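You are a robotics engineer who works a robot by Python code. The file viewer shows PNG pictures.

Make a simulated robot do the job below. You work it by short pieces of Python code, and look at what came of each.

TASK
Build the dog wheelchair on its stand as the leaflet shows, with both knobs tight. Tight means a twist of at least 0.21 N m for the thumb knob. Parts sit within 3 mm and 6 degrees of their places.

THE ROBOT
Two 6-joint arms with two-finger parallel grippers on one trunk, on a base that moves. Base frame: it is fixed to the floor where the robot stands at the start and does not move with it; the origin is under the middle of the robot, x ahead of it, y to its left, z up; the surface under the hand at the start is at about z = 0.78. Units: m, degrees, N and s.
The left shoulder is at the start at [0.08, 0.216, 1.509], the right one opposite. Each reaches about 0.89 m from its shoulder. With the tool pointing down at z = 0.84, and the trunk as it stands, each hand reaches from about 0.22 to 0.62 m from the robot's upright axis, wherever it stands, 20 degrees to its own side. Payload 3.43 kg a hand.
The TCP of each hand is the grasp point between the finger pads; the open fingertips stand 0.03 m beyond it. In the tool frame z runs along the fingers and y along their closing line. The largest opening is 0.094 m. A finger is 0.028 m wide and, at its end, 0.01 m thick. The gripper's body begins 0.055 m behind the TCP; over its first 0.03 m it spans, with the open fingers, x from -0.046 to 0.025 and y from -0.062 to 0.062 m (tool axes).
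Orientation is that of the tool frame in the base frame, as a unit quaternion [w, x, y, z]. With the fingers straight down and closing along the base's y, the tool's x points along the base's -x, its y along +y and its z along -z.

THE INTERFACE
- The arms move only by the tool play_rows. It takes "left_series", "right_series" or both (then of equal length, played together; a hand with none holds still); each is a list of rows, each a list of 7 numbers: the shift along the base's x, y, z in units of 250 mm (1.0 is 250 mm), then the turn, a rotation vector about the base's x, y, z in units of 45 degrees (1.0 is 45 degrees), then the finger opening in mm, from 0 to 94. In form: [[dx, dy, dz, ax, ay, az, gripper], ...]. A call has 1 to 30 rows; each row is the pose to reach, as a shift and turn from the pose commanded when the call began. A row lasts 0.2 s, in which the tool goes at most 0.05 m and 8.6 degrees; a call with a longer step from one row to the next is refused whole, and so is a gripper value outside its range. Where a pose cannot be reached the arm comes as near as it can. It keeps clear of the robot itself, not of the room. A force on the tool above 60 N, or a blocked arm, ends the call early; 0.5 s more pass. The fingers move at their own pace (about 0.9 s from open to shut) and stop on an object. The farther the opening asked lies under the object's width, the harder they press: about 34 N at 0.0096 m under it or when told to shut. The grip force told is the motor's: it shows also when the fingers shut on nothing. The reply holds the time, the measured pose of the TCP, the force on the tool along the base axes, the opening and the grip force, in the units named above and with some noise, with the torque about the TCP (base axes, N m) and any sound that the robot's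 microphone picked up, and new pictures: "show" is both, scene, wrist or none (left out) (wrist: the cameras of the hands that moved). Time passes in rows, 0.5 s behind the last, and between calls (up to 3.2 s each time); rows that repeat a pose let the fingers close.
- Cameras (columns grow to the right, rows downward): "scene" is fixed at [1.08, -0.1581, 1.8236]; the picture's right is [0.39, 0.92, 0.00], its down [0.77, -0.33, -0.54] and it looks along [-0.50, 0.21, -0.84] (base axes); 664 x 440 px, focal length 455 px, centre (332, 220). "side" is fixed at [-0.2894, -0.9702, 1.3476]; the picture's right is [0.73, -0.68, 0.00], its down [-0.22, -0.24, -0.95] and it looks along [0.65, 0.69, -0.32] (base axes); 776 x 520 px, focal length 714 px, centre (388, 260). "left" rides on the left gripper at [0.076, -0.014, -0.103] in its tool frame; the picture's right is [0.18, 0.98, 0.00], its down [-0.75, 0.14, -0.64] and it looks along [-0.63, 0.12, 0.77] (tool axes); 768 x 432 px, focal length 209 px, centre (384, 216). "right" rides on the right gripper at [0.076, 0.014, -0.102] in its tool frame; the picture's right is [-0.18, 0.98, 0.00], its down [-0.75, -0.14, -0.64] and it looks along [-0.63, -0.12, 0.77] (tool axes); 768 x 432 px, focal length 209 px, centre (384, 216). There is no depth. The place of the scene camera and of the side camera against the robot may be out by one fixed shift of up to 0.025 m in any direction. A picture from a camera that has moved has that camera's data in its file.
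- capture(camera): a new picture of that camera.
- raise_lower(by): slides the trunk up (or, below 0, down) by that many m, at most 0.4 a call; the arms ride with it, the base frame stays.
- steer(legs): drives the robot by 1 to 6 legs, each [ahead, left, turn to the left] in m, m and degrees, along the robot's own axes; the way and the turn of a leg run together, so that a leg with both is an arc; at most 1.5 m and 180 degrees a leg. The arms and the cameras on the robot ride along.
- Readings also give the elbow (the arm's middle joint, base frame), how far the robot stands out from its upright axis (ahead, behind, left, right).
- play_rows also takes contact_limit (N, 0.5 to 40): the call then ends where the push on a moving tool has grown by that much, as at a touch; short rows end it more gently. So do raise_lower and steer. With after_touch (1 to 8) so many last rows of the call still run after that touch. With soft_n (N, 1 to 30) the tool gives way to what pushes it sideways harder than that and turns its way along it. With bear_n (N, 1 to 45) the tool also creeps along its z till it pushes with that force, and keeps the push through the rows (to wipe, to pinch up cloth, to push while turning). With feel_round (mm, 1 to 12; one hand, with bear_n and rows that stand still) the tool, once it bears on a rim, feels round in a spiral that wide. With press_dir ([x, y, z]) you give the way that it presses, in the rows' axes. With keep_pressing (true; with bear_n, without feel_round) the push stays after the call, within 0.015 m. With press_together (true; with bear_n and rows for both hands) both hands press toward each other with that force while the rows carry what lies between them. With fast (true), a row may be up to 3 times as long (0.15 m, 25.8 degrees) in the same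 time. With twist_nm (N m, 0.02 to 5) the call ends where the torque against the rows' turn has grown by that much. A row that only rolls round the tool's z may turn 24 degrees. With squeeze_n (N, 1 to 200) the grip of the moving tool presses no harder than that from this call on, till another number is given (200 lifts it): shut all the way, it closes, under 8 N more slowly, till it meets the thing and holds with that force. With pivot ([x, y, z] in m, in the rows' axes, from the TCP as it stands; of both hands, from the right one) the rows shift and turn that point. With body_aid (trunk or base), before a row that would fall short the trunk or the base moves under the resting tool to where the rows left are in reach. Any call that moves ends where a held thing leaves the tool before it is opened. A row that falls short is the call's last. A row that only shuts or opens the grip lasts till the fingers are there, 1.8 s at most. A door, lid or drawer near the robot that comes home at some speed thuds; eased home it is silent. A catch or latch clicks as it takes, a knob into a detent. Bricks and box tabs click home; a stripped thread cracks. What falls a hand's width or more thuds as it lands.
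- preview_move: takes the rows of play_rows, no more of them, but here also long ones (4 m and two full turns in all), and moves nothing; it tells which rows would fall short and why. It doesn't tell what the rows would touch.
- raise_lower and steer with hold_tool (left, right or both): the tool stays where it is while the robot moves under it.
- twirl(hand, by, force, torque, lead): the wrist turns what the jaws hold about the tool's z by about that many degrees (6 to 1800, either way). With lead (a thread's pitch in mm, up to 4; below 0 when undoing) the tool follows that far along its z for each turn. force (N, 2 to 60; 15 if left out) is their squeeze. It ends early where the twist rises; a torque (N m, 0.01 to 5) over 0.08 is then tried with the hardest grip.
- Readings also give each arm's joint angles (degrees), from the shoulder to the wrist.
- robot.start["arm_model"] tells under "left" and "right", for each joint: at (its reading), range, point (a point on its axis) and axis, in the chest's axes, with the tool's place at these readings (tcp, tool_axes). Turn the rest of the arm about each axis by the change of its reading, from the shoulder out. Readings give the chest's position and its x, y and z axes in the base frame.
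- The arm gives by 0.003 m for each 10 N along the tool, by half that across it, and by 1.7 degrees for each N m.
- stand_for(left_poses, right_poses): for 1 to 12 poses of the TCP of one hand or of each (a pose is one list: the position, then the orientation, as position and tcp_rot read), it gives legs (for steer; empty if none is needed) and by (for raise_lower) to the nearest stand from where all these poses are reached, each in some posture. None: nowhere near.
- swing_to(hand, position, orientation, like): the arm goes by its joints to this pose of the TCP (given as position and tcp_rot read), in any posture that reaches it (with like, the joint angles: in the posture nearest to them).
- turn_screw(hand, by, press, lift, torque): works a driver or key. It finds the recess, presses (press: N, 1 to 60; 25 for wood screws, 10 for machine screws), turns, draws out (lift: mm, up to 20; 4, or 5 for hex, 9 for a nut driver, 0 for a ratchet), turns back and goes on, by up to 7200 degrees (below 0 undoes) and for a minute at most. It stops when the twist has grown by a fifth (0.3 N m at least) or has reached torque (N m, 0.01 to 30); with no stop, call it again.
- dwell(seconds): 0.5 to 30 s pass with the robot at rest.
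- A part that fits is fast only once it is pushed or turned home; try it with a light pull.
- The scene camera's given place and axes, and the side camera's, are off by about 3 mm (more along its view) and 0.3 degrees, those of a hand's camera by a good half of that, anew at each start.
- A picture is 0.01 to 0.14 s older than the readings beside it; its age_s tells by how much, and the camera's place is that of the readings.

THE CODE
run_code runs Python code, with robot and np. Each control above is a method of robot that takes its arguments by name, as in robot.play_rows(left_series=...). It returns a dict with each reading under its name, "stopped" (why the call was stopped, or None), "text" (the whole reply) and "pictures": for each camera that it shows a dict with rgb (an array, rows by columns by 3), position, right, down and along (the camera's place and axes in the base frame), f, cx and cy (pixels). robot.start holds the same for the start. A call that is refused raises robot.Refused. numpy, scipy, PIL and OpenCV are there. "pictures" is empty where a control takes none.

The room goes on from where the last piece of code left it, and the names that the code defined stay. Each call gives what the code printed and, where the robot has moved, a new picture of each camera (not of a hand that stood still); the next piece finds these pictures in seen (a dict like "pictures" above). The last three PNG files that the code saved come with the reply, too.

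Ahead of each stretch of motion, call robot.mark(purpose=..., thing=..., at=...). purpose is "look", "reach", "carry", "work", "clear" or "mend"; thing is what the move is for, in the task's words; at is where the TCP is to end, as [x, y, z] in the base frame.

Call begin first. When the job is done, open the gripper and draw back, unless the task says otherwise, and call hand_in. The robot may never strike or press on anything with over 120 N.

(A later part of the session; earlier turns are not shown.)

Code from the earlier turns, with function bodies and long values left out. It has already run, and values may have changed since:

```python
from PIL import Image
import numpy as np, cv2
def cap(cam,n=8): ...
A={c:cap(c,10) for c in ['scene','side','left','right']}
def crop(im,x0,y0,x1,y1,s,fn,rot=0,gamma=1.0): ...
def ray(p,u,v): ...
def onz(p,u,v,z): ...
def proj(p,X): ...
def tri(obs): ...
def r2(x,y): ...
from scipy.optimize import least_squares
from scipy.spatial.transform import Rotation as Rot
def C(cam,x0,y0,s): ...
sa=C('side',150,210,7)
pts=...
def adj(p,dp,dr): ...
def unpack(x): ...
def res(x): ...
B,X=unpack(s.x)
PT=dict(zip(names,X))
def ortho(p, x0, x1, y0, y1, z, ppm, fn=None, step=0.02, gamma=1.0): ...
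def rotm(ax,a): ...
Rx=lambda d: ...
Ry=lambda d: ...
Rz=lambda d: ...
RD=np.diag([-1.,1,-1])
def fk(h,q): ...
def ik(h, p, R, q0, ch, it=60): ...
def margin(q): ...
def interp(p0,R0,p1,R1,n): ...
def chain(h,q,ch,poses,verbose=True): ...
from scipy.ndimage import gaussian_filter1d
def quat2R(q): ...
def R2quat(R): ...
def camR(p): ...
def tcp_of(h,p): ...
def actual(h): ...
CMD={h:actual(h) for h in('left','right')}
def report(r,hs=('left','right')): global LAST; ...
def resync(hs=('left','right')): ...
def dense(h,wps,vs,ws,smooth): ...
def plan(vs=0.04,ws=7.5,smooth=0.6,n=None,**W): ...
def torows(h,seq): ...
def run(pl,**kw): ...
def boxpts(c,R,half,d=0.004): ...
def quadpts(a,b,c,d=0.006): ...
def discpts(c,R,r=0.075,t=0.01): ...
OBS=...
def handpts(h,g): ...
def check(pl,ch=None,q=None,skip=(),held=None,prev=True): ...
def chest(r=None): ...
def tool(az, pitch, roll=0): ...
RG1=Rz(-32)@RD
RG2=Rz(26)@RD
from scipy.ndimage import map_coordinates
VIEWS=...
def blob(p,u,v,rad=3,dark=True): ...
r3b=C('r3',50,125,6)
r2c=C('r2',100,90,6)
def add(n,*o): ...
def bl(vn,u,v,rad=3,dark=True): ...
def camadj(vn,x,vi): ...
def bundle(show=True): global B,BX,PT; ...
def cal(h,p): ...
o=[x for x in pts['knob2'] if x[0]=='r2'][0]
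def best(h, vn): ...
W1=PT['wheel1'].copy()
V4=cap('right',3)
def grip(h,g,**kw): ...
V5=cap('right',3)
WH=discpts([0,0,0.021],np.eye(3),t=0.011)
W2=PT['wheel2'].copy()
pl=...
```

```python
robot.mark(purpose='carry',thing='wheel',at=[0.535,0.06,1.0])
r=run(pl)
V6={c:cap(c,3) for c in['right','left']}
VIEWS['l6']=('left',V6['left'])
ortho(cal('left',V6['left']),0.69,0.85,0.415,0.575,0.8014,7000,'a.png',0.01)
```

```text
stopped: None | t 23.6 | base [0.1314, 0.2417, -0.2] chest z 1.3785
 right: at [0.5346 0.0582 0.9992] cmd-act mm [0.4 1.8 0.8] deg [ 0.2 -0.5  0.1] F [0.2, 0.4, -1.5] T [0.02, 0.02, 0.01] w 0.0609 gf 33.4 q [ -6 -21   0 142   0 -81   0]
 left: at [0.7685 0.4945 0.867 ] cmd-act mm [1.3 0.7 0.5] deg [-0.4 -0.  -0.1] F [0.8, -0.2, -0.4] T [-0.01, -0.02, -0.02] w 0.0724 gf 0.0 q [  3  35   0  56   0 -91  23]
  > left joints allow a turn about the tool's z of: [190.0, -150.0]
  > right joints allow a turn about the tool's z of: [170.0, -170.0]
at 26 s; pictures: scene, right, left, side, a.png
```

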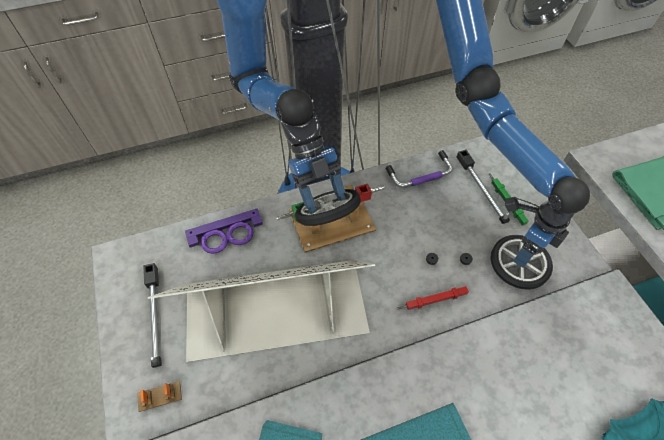

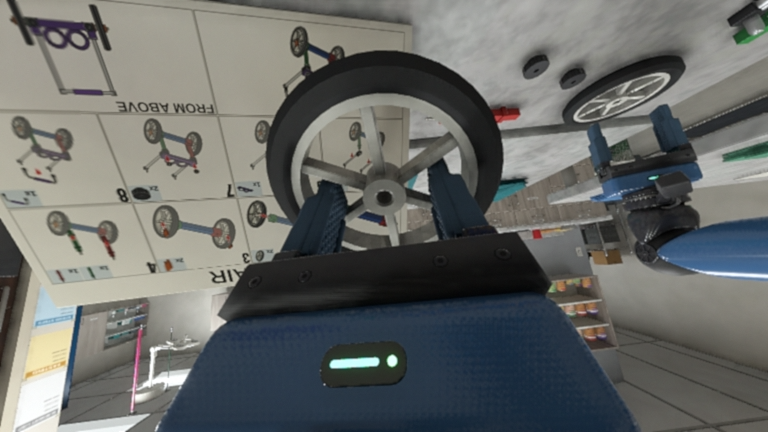

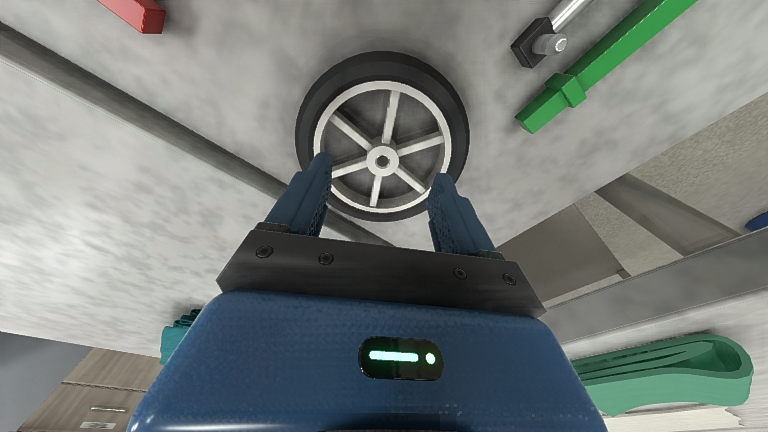

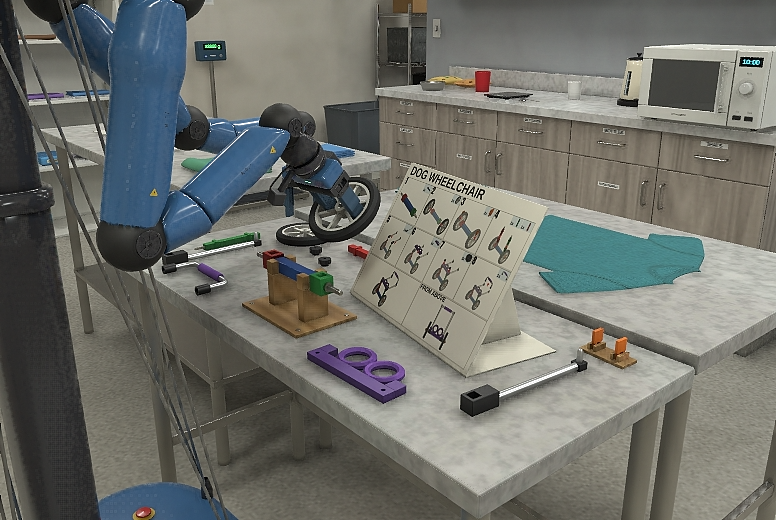

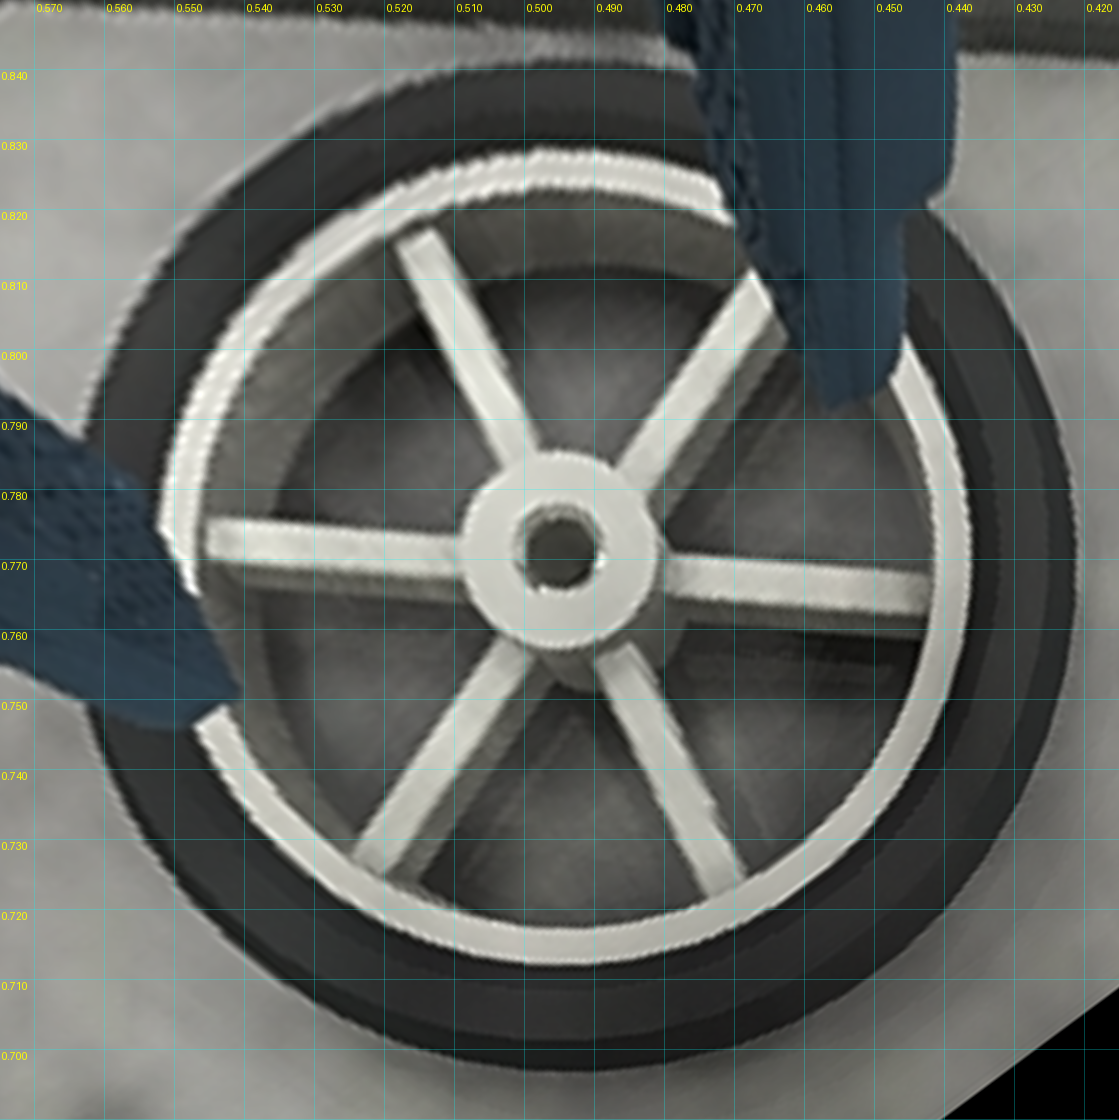

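```python
d=np.array([0.0025,0.0005,0]);p=CMD['left'][0]+d;p[2]=0.8125
robot.mark(purpose='reach',thing='wheel',at=p.tolist())
r=run(plan(left=[(p+[0,0,0.038],RG2,72),(p,RG2,72)],vs=0.012,smooth=0.4),contact_limit=6)
if not r['stopped']:
    r=grip('left',0)
V7=cap('left',3)
crop(V7,240,20,540,280,4,'a.png')
```

```text
stopped: None | t 28.8 | base [0.1314, 0.2417, -0.2] chest z 1.3785
 left: at [0.7705 0.4957 0.8125] cmd-act mm [ 1.8 -0.1 -0. ] deg [-0.4  0.   0.1] F [0.9, 0.1, -0.3] T [0.0, 0.01, -0.01] w 0.0724 gf 0.1 q [  4  39   0  39   0 -78  22]
  > left joints allow a turn about the tool's z of: [190.0, -150.0]
stopped: None | t 34.3 | base [0.1314, 0.2417, -0.2] chest z 1.3785
 left: at [0.7701 0.4958 0.8128] cmd-act mm [ 2.2 -0.1 -0.3] deg [-0.3 -0.2 -0. ] F [0.8, -1.1, 1.3] T [-0.08, 0.04, 0.02] w 0.061 gf 34.0 q [  4  39   0  38   0 -78  23]
  > left joints allow a turn about the tool's z of: [190.0, -150.0]
at 35 s; pictures: scene, left, side, a.png
```

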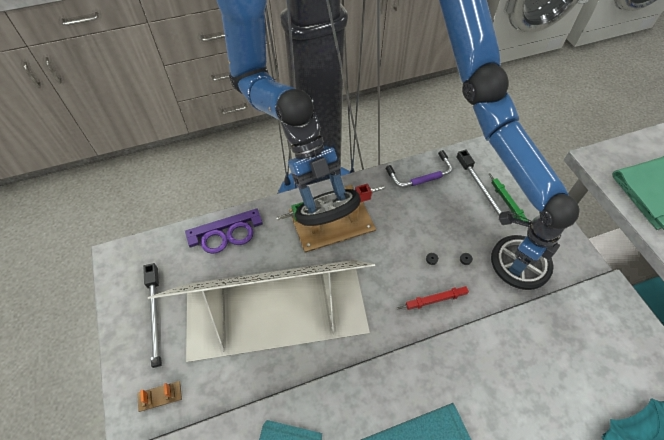

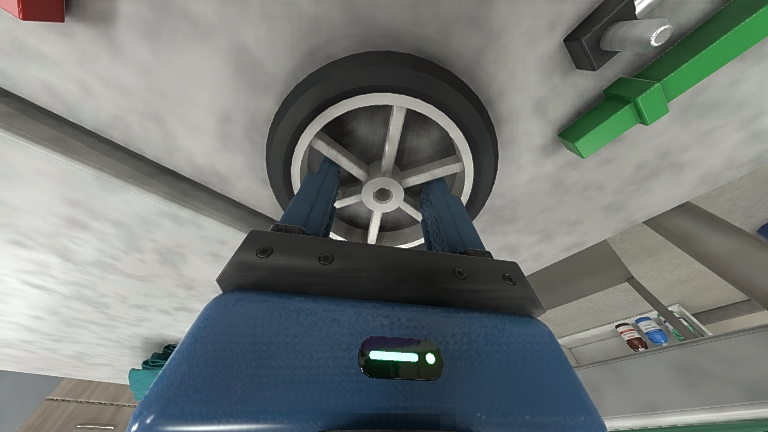

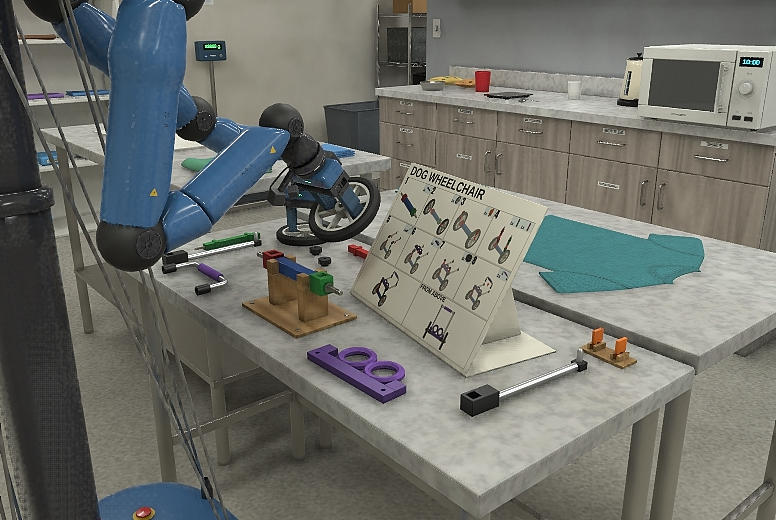

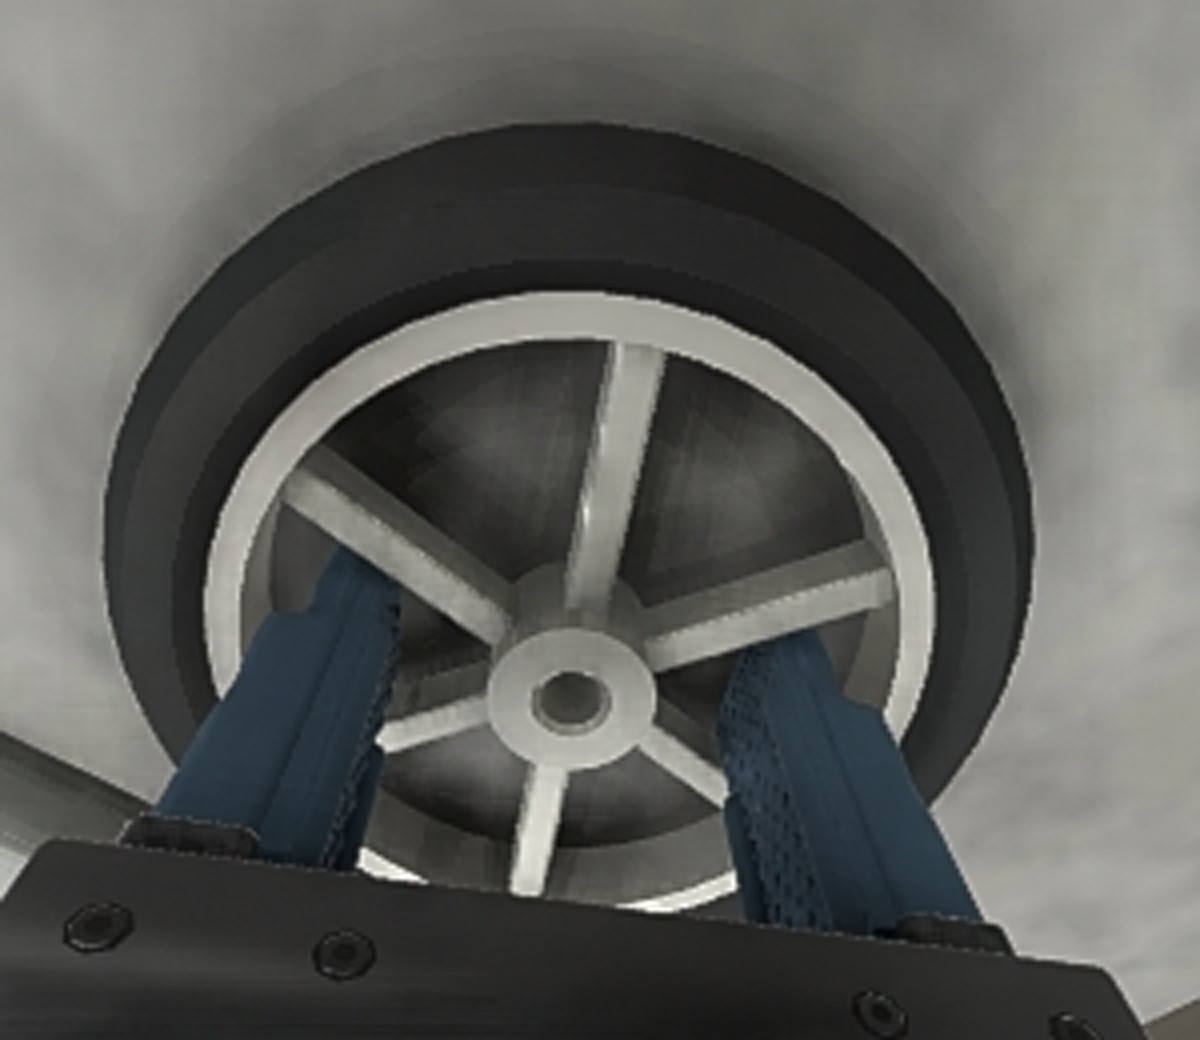

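```python
YAW=-3.3;ex=Rz(YAW)@[1,0,0];ey=Rz(YAW)@[0,1,0];RA=Rz(YAW)
AX=np.array([0.4629,0.1059,0.8635])
RWL=RA@Rx(-90)@Rz(90)@RD; RWR=RA@Rx(90)@Rz(-90)@RD
OBS.pop('wheel2',None)
p0,R0=CMD['left']
def slerp(R0,R1,s): return Rot.from_rotvec(Rot.from_matrix(R1@R0.T).as_rotvec()*s).as_matrix()@R0
pl=plan(left=[(p0+[0,0,0.05],R0,0,0.5),((0.69,0.46,0.92),slerp(R0,RWL,0.25)),((0.56,0.36,0.92),slerp(R0,RWL,0.75)),(AX+0.203*ey+[0.005,0,0.02],RWL),(AX+0.197*ey,RWL,0,0.3)])
q=check(pl,held={'left':WH})
```

```text
left 21 rows; margin -4 (row 10, joint 4) err 0.0000 end q [  10   -6   75   85 -102   68] near(mm,row): {('hand', 'table'): (10, 0), ('held', 'table'): (8, 0), ('held', 'yoke'): (18, 18), ('hand', 'axle'): (21, 20), ('held', 'axle'): (19, 20), ('hand', 'yoke'): (20, 20), ('arm', 'railL'): (27, 20), ('arm', 'yoke'): (25, 20)}
left hand would fall short: row 8, 9, 10, 11, 12, 13, 14, 15, 16, 17, 18 (row 8: joint 5 at its end (1 is at the shoulder); short by 0.01 m and 3.0 degrees; another posture of the arm reaches the last pose; with body_aid the robot looks for a place from which the rows are in reach)
at 38 s; pictures: scene, side
```

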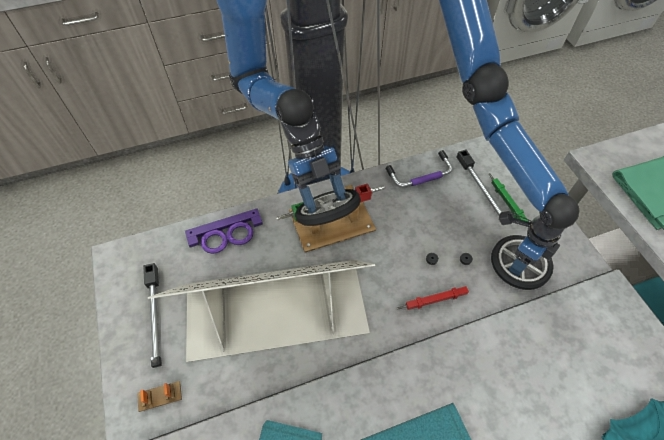

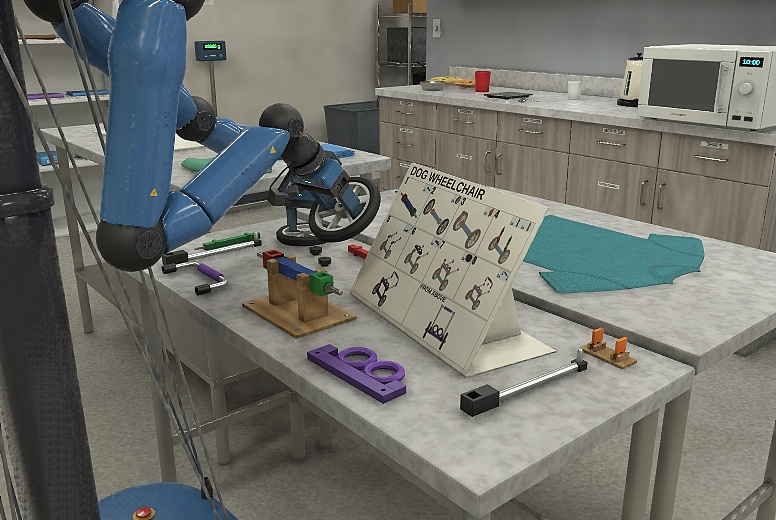

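```python
pl=plan(left=[(p0+[0,0,0.045],R0,0,0.5),((0.70,0.44,0.895),Ry(-14)@slerp(R0,RWL,0.25)),((0.57,0.345,0.905),Rz(10)@Ry(-6)@slerp(R0,RWL,0.75)),(AX+0.203*ey+[0.005,0,0.018],RWL),(AX+0.197*ey,RWL,0,0.3)])
q=check(pl,held={'left':WH})
def ok(pl): 
    t=robot.preview_move(**{h+'_series':torows(h,s) for h,s in pl.items()})['text'];return t.startswith('every row')
if ok(pl):
    robot.mark(purpose='carry',thing='wheel',at=(AX+0.197*ey).tolist())
    r=run(pl)
    V8=cap('left',5)
    crop(V8,270,40,500,260,6,'a.png',gamma=0.8)
```

```text
left 21 rows; margin 9 (row 9, joint 4) err 0.0000 end q [  10   -6   75   85 -102   68] near(mm,row): {('hand', 'table'): (10, 0), ('held', 'table'): (8, 0), ('held', 'yoke'): (17, 18), ('hand', 'axle'): (21, 20), ('held', 'axle'): (19, 20), ('hand', 'yoke'): (20, 20), ('arm', 'railL'): (27, 20), ('arm', 'yoke'): (25, 20)}
every row is in reach
stopped: None | t 45.0 | base [0.1314, 0.2417, -0.2] chest z 1.3785
 left: at [0.4739 0.3039 0.8632] cmd-act mm [ 0.4 -1.3  0.3] deg [-0.1  0.1  0.5] F [0.0, -0.4, -2.2] T [0.05, -0.02, -0.04] w 0.0613 gf 34.0 q [  10   -6    0   75   85 -103   68]
  > left joints allow a turn about the tool's z of: [240.0, -100.0]
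at 47 s; pictures: scene, left, side, a.png
```

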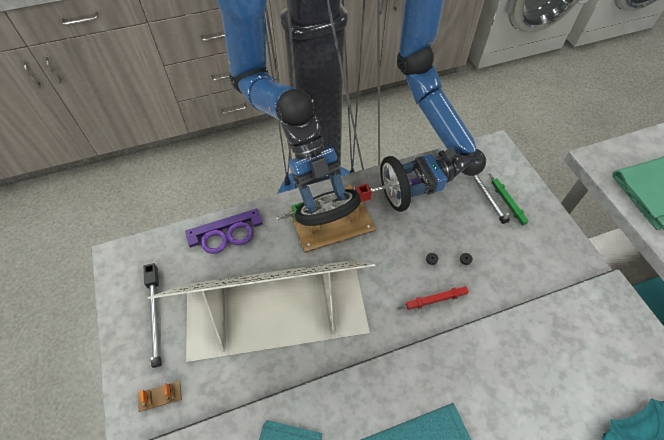

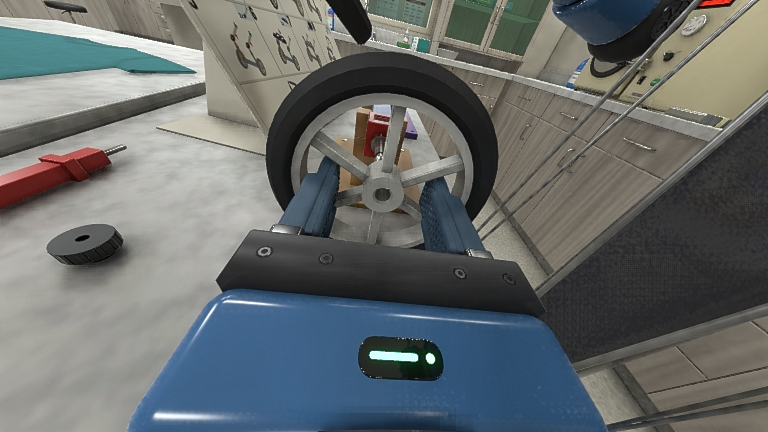

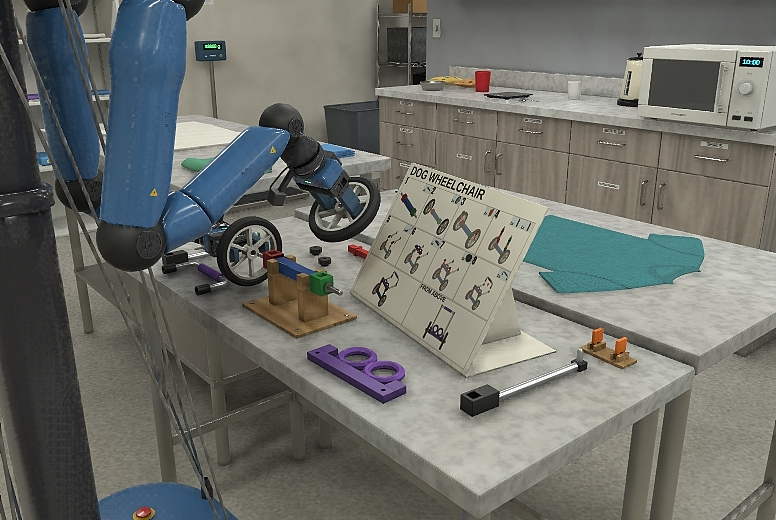

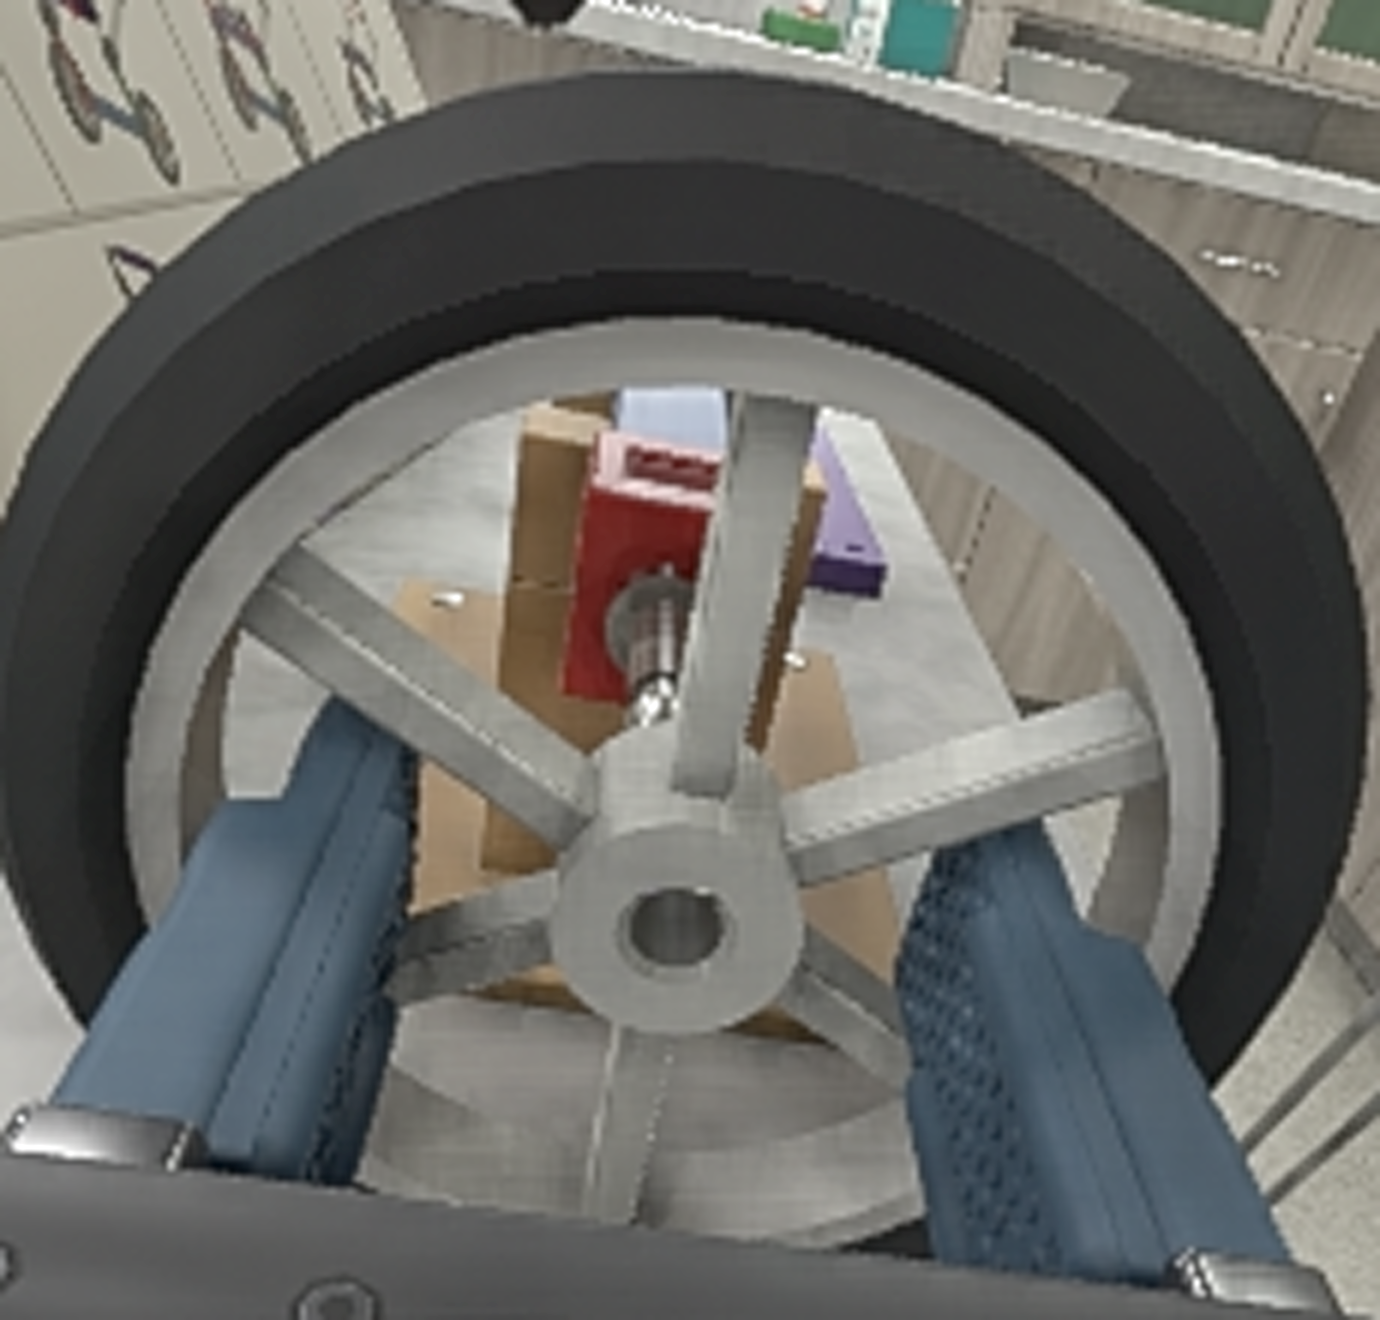

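```python
def circ(c,R,r,a0=0,a1=360,n=72):
    a=np.radians(np.linspace(a0,a1,n));return np.asarray(c)+np.c_[r*np.cos(a),r*np.sin(a),0*a]@R.T
def boxl(c,R,half):
    h=np.array(half);L=[]
    for ax in range(3):
        o=[i for i in range(3) if i!=ax]
        for s in(-1,1):
            for t in(-1,1):
                a=np.zeros(3);a[o[0]]=s;a[o[1]]=t;b=a.copy();a[ax]=-1;b[ax]=1;L.append(np.array([a*h,b*h])@R.T+c)
    return L
def over(p,lines,x0,y0,x1,y1,s,fn,gamma=0.8,cols=None,rot=0):
    a=cv2.resize(p['rgb'][y0:y1,x0:x1],None,fx=s,fy=s,interpolation=cv2.INTER_CUBIC);a=np.ascontiguousarray((255*(a/255.)**gamma).astype(np.uint8))
    for i,L in enumerate(lines):
        uv=(proj(p,np.atleast_2d(L))-[x0,y0])*s-0.5;c=(0,255,255) if cols is None else cols[i]
        if len(uv)==1: cv2.drawMarker(a,tuple(int(v) for v in np.round(uv[0])),c,cv2.MARKER_CROSS,14,1)
        else: cv2.polylines(a,[np.round(uv*16).astype(np.int32)],False,c,1,cv2.LINE_AA,4)
    im=Image.fromarray(a)
    if rot: im=im.rotate(rot,expand=True)
    im.save(fn)
def edgefit(ps,model,x0,sig,rad=(4,2.5,1.5,1.5),chan=None,minc=4,verbose=True):
    # model(x,k)-> list of (polyline,polarity) for view k; polarity +1: brighter on the left-normal side, 0: any
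    x=np.array(x0,float);x0=x.copy();sig=np.array(sig,float)
    for rr in rad:
        T=[]
        for k,p in enumerate(ps):
            g=p['f32'].mean(2) if chan is None else chan(p['f32'])
            for j,(L,pol) in enumerate(model(x,k)):
                uv=proj(p,L);t=np.gradient(uv,axis=0);t/=np.linalg.norm(t,axis=1)[:,None]+1e-12;n=np.c_[-t[:,1],t[:,0]]
                s=np.arange(-rr-0.7,rr+0.71,0.1);Q=uv[:,None]+s[None,:,None]*n[:,None]
                pr=map_coordinates(g,[Q[...,1]-.5,Q[...,0]-.5],order=1,mode='nearest');d=gaussian_filter1d(pr,5,axis=1,order=1,mode='nearest')*10
                d=np.abs(d) if pol==0 else d*pol;d=d[:,7:-7];i=d.argmax(1);good=(d.max(1)>minc)&(i>0)&(i<d.shape[1]-1)
                T.append((k,j,good,uv+s[7:-7][i][:,None]*n,n))
        def res(z):
            M=[model(z*sig+x0,k) for k in range(len(ps))]
            return np.concatenate([z]+[(((proj(ps[k],M[k][j][0])-e)*n).sum(1))[good]/0.4 for k,j,good,e,n in T])
        s=least_squares(res,(x-x0)/sig,loss='cauchy');x=s.x*sig+x0
    if verbose:
        r=s.fun[len(x):]*0.4;print('edges',len(r),'median err px %.2f'%np.median(np.abs(r)),'inliers %.2f'%np.mean(np.abs(r)<0.5))
    return x
def intool(h,p):
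    # calibrated camera expressed in the tool frame
    t,R=tcp_of(h,p);q=cal(h,p);q['position']=R.T@(q['position']-t)
    for k in('right','down','along'): q[k]=R.T@q[k]
    return q
def rv(x): return Rot.from_rotvec(x).as_matrix()
def wheelmodel(x,k):
    R=rv([x[3],x[4],0]);c=x[:3]
    return [(circ(c+R[:,2]*x[5],R,0.060,-75,75,50),0),(circ(c+R[:,2]*x[5],R,x[6],-70,70,50),0),(circ(c,R,x[7],60,300,30),0),(circ(c,R,x[8],0,360,30),0)]
for h,v in(('left',V7),('left',V8),('right',V5),('right',V6['right'])):
    x=edgefit([intool(h,v)],wheelmodel,[0,0,0.0105,0,0,0.002,0.054,0.014,0.0055],[.003,.003,.003,.03,.03,.002,.002,.001,.001]);print(h,x*1000)
    if v is V8: xw=x
c8=cal('left',V8);t8,R8=tcp_of('left',V8)
RS=RA@Rx(90)
L=[l@R8.T+t8 for l,_ in wheelmodel(xw,0)]
Ls=[circ(AX+0.108*ey,RS,0.011),circ(AX+0.108*ey,RS,0.005),circ(AX+0.140*ey,RS,0.005)]+boxl(AX+0.085*ey,RA,[0.015,0.018,0.018])+[PT[n] for n in('screw','screw00','sadL')]
over(c8,L+Ls,320,85,450,220,10,'a.png',cols=[(255,255,0)]*4+[(0,255,255)]*20)
print(RA.T@(R8@xw[:3]+t8-AX), RA.T@R8@rv([xw[3],xw[4],0])[:,2])
```

```text
edges 160 median err px 0.11 inliers 0.94
left [-2.1951 -0.7872 12.97    9.0868 11.7853  3.5456 54.7401 14.2482  6.6627]
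edges 151 median err px 0.12 inliers 0.87
left [ -2.2854  -0.9018  14.6831   7.6622 -17.692    1.0185  54.7801  14.8933   5.3298]
edges 157 median err px 0.10 inliers 0.96
right [-1.0689 -0.6466 10.2727  0.5941  4.8918  3.5583 54.5841 14.3517  6.4287]
edges 144 median err px 0.10 inliers 0.94
right [ -1.0547  -0.6253  11.6206  -6.6285 -16.4925   1.6189  54.657   14.6121   5.0659]
[ 0.0005  0.1836 -0.0028] [-0.0001 -0.9998 -0.0199]
at 47 s; pictures: a.png
```

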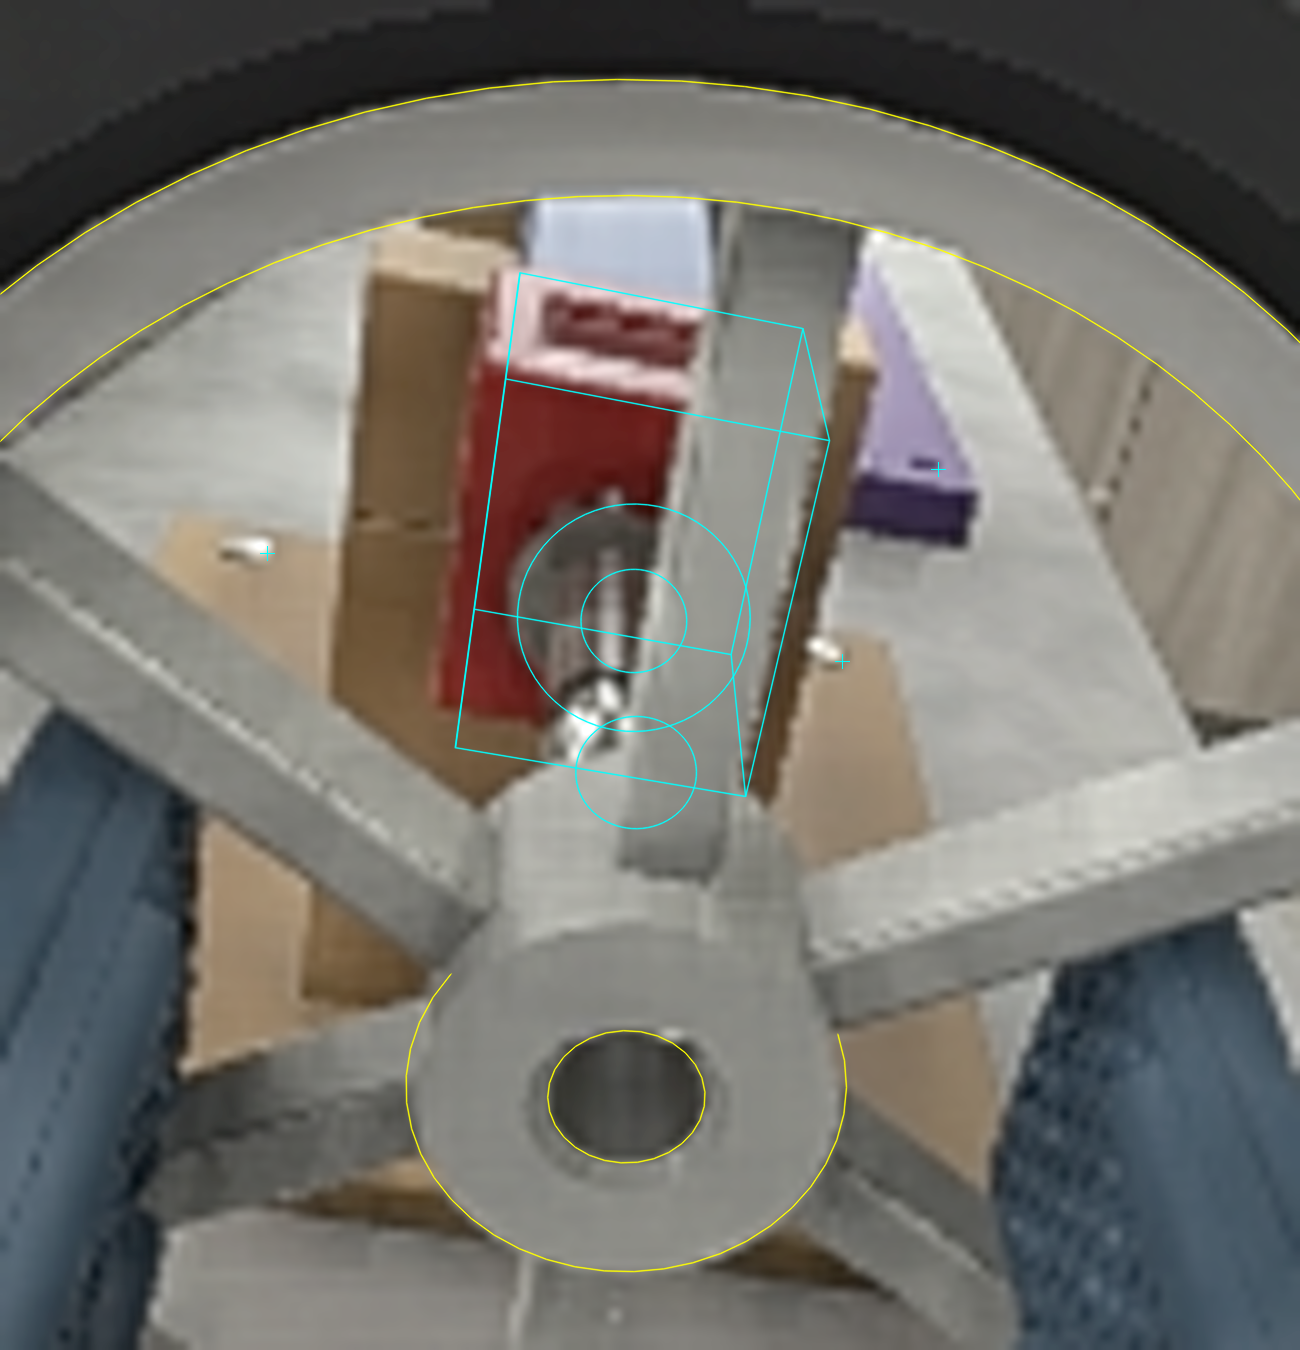

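```python
VIEWS['l8']=('left',V8);VIEWS['r4']=('right',V4)
l8=C('l8',320,85,10)
add('rb_t11',l8(485,358),r3b(610,877),r2c(858,543));add('rb_t10',l8(493,268),r3b(535,975),r2c(775,633));add('rb_b11',l8(437,708),r3b(810,681),r2c(932,464))
add('rb_t01',r3b(305,765),r2c(718,443),sa(791,290));add('rb_t00',r3b(252,878),r2c(638,530))
add('screw',l8(248,548));add('screw00',l8(825,650));add('sadL',l8(925,463));add('knob1',bl('l8',82.5,238.5,6))
add('wheel1',('r4',240+727/5,20+895/5));add('wheel2',('l6',*proj(cal('left',V6['left']),[0.7715,0.495,0.8014])))
add('screw01',bl('r4',74,200,8,False));add('screw11',bl('r4',224,269,6,False))
bundle(['rb_t11','rb_t10','rb_b11','rb_t01','rb_t00','screw','screw00','sadL','knob1','wheel1','wheel2','rtip','washer','rsock','gsock','gtip'])
print('l8 shift',(B['l8']['position']-cal('left',V8)['position'])*1000)
for h,v in(('left',V7),('right',V5)):
    x=edgefit([intool(h,v)],wheelmodel,[0,0,0.0105,0,0,0.002,0.054,0.014,0.0065],[.003,.003,.003,.003,.003,.002,.002,.001,.001]);print(h,x*1000)
for n in['rb_t11','rb_t10','rb_b11','rb_t01','rb_t00','rtip','washer','rsock','gsock','gtip']: print(n,RA.T@(PT[n]-AX)*1000)
```

```text
shift [-0.0022  0.0043 -0.0112] left mount [ 0.0001 -0.0003 -0.0014 -0.0011 -0.0003  0.0005] right mount [-0.      0.0008 -0.0002  0.0014  0.0011 -0.0026]
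rb_t11 [0.484  0.2089 0.8823] [('l8', [-0.1, 0.2]), ('r3', [0.0, 0.4]), ('r2', [-0.2, -0.5])]
rb_t10 [0.4823 0.1719 0.8808] [('l8', [0.2, -0.0]), ('r3', [0.0, -0.1]), ('r2', [0.1, 0.2])]
rb_b11 [0.484  0.2076 0.8482] [('l8', [0.1, 0.1]), ('r3', [-0.1, 0.0]), ('r2', [0.2, 0.1])]
rb_t01 [0.4561 0.2103 0.8825] [('r3', [0.3, 0.2]), ('r2', [-1.0, -0.3]), ('side', [-0.5, 0.0])]
rb_t00 [0.4544 0.1779 0.8824] [('r3', [-0.2, -0.2]), ('r2', [0.4, 1.2])]
screw [0.513  0.0176 0.7877] [('scene', [-0.7, 0.2]), ('side', [-0.1, -0.5]), ('right', [-0.1, -0.3]), ('r3', [0.2, 0.1]), ('r2', [0.4, -0.2]), ('l8', [0.2, -0.2])]
screw00 [0.4036 0.0251 0.7874] [('r2', [-0.1, -0.2]), ('side', [0.5, -0.2]), ('l8', [0.0, 0.2])]
sadL [ 0.3665 -0.082   0.7926] [('scene', [-0.0, 0.1]), ('side', [-0.1, -0.0]), ('r2', [-0.0, -0.1]), ('l8', [-0.1, -0.1])]
knob1 [0.6762 0.2919 0.7957] [('scene', [0.1, -0.0]), ('left', [0.0, -0.1]), ('side', [0.3, 0.1]), ('r2', [-0.2, -0.2]), ('l8', [-0.1, -0.1])]
wheel1 [0.5615 0.3725 0.8031] [('scene', [0.3, -0.5]), ('left', [-0.0, 0.1]), ('r3', [-0.0, -0.0]), ('r2', [0.3, 0.7]), ('r4', [-0.2, -0.2])]
wheel2 [0.7708 0.4958 0.8018] [('scene', [0.2, 0.1]), ('left', [-0.0, 0.1]), ('side', [-0.1, 0.4]), ('r3', [0.1, -0.0]), ('r2', [0.0, -0.1]), ('l1', [-0.1, -0.1]), ('l3', [-0.2, 0.1]), ('l6', [0.0, -0.1])]
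rtip [0.4719 0.2501 0.8634] [('r3', [0.0, 0.1]), ('r2', [0.1, -0.3]), ('scene', [-1.1, -0.3])]
washer [0.4701 0.214  0.8644] [('r3', [-0.2, -0.2]), ('r2', [0.3, 0.4])]
rsock [0.469  0.1912 0.8819] [('scene', [0.2, 0.2]), ('side', [-0.5, 0.0]), ('r3', [0.0, -0.1]), ('r2', [-0.1, 0.4])]
gsock [0.4592 0.0218 0.8823] [('scene', [0.1, 0.3]), ('side', [0.1, -0.1]), ('r3', [0.1, 0.1]), ('r2', [-0.4, -0.3])]
gtip [ 0.4556 -0.0398  0.8643] [('scene', [-0.0, 0.0]), ('side', [-0.0, -0.0])]
l8 shift [-0.8786  0.5131 -0.0653]
edges 159 median err px 0.10 inliers 0.94
left [-2.3856  0.1106 11.9316  6.8612  0.9235  3.1576 54.7321 14.2459  6.6583]
edges 157 median err px 0.10 inliers 0.96
right [-2.2378  0.0618  9.8705  0.117   0.5401  3.378  54.5872 14.3388  6.4247]
rb_t11 [ 15.1738 104.0318  18.7565]
rb_t10 [15.5803 67.041  17.3317]
rb_b11 [ 15.2353 102.7332 -15.3123]
rb_t01 [-12.8297 103.8484  19.0359]
rb_t00 [-12.6182  71.3797  18.902 ]
rtip [  0.6585 144.5142  -0.1089]
washer [  0.9244 108.3568   0.8636]
rsock [ 1.1691 85.5373 18.445 ]
gsock [  1.1786 -84.1257  18.7952]
gtip [   1.0907 -145.9021    0.755 ]
at 47 s; pictures: none, as the robot has not moved
```

```python
AX=AX+RA@[0.001,0.0005,0.0006]
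p0,R0=CMD['left'];c=p0+0.0022*ex+[0,0,0.0024]
tgt=c-0.062*ey
robot.mark(purpose='work',thing='wheel',at=tgt.tolist())
r=run(plan(left=[(c-0.010*ey,RWL),(tgt,RWL)],vs=0.005,smooth=0.3),contact_limit=9)
print(RA.T@(CMD['left'][0]-AX)*1000)
V9=cap('left',5)
crop(V9,320,110,450,230,9,'a.png',gamma=0.8)
```

```text
stopped: None | t 50.2 | base [0.1314, 0.2419, -0.1] chest z 1.3779
 left: at [0.4718 0.2441 0.8652] cmd-act mm [ 1.1 -3.6  0.7] deg [-0.   0.1  0.4] F [0.1, 6.9, -0.6] T [0.06, -0.02, -0.01] w 0.0613 gf 33.8 q [ -3  -7   0  76  90 -91  69]
  > left joints allow a turn about the tool's z of: [240.0, -100.0]
[  1.2 134.5   1.8]
at 52 s; pictures: scene, left, side, a.png
```

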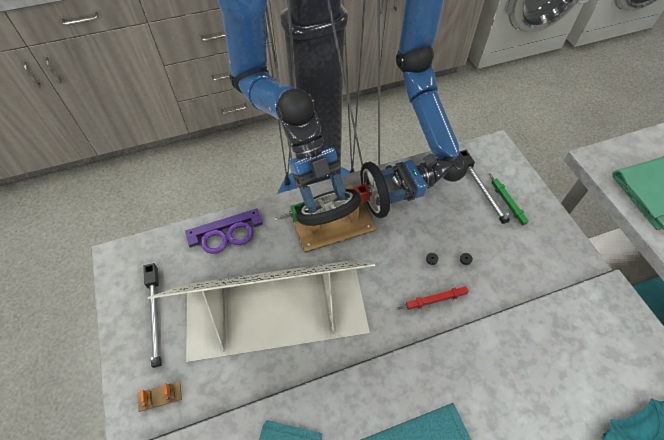

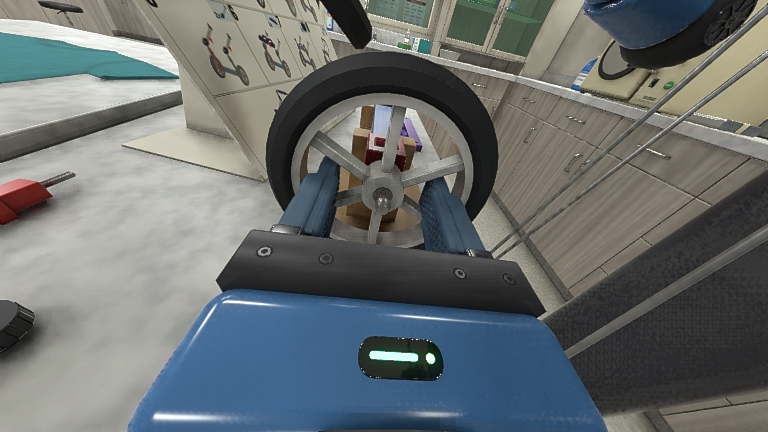

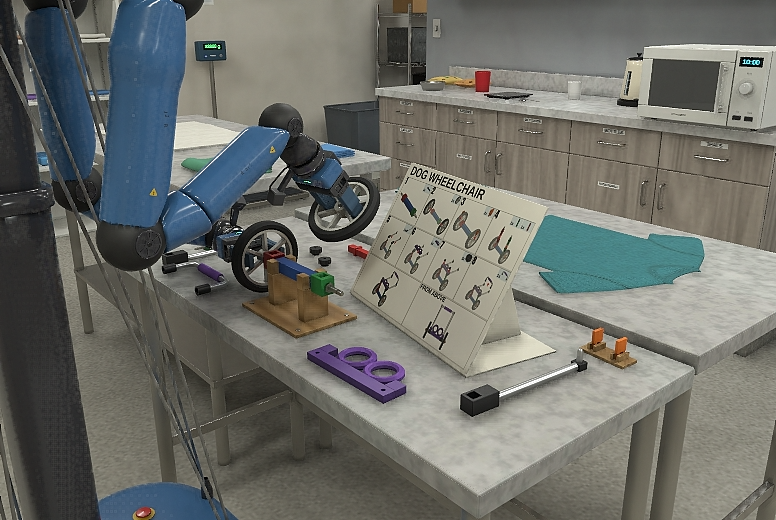

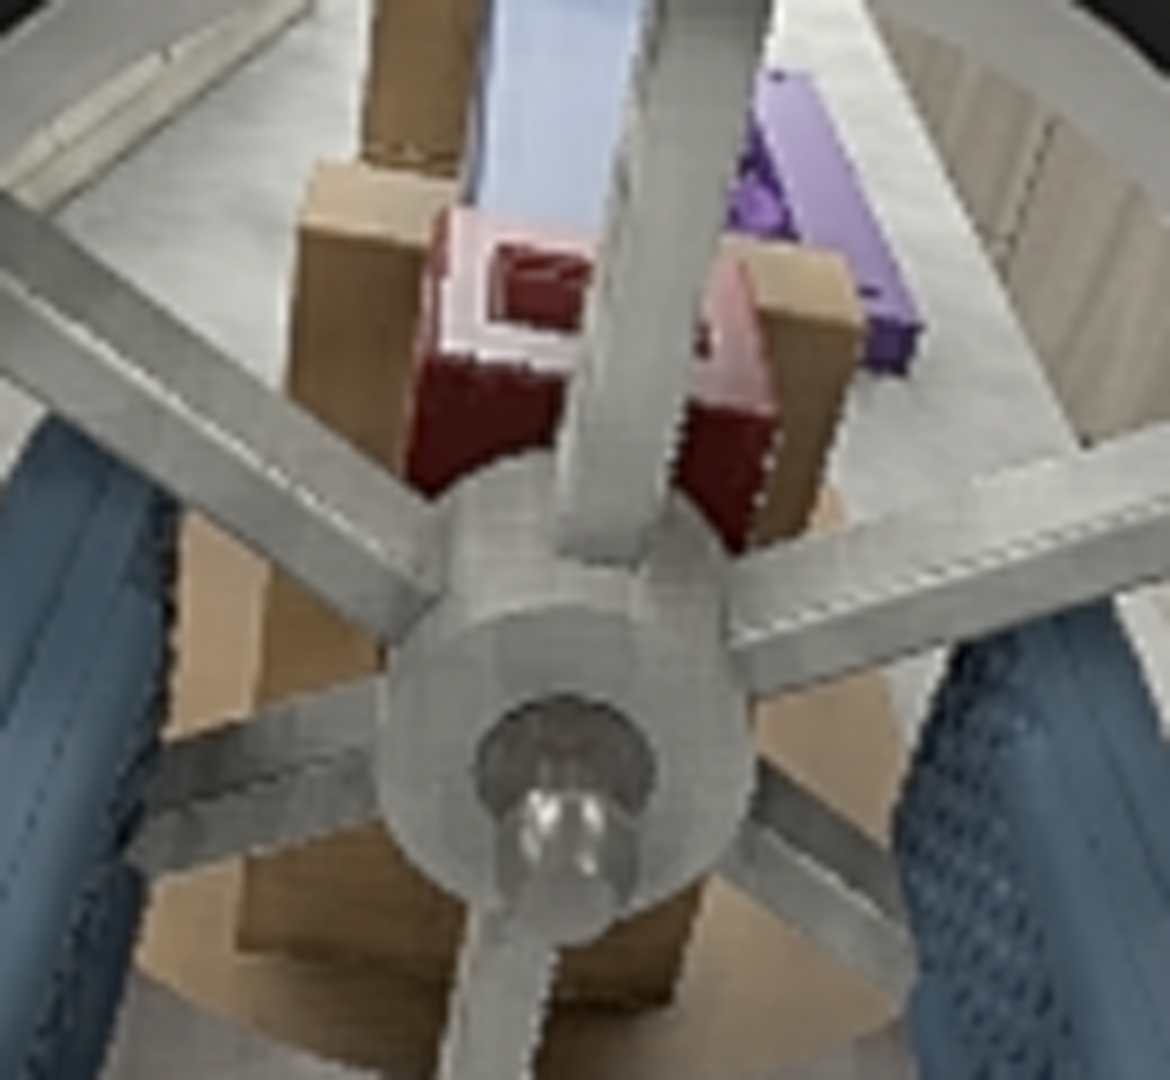

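```python
S9=cap('side',6);C9=cap('scene',6)
def sbs(a,b,box,s,fn):
    x0,y0,x1,y1=box
    Image.fromarray(np.hstack([cv2.resize(i['rgb'][y0:y1,x0:x1],None,fx=s,fy=s,interpolation=cv2.INTER_CUBIC) for i in(a,b)])).save(fn)
sbs(A['side'],S9,(290,262,350,305),14,'a.png')
Ls=[circ(AX+y*ey,RS,0.005) for y in(0.108,0.13,0.135,0.14,0.145)]
q=B['r4'];q['rgb']=V4['rgb']
over(B['r2'],[AX+y*ey+[0,0,0.005] for y in np.arange(0.105,0.151,0.005)],225,135,275,180,20,'b.png')
over(B['r3'],[AX+y*ey+[0,0,0.005] for y in np.arange(0.105,0.151,0.005)],125,200,195,260,16,'c.png')
```

```text
at 56 s; pictures: a.png, b.png, c.png
```

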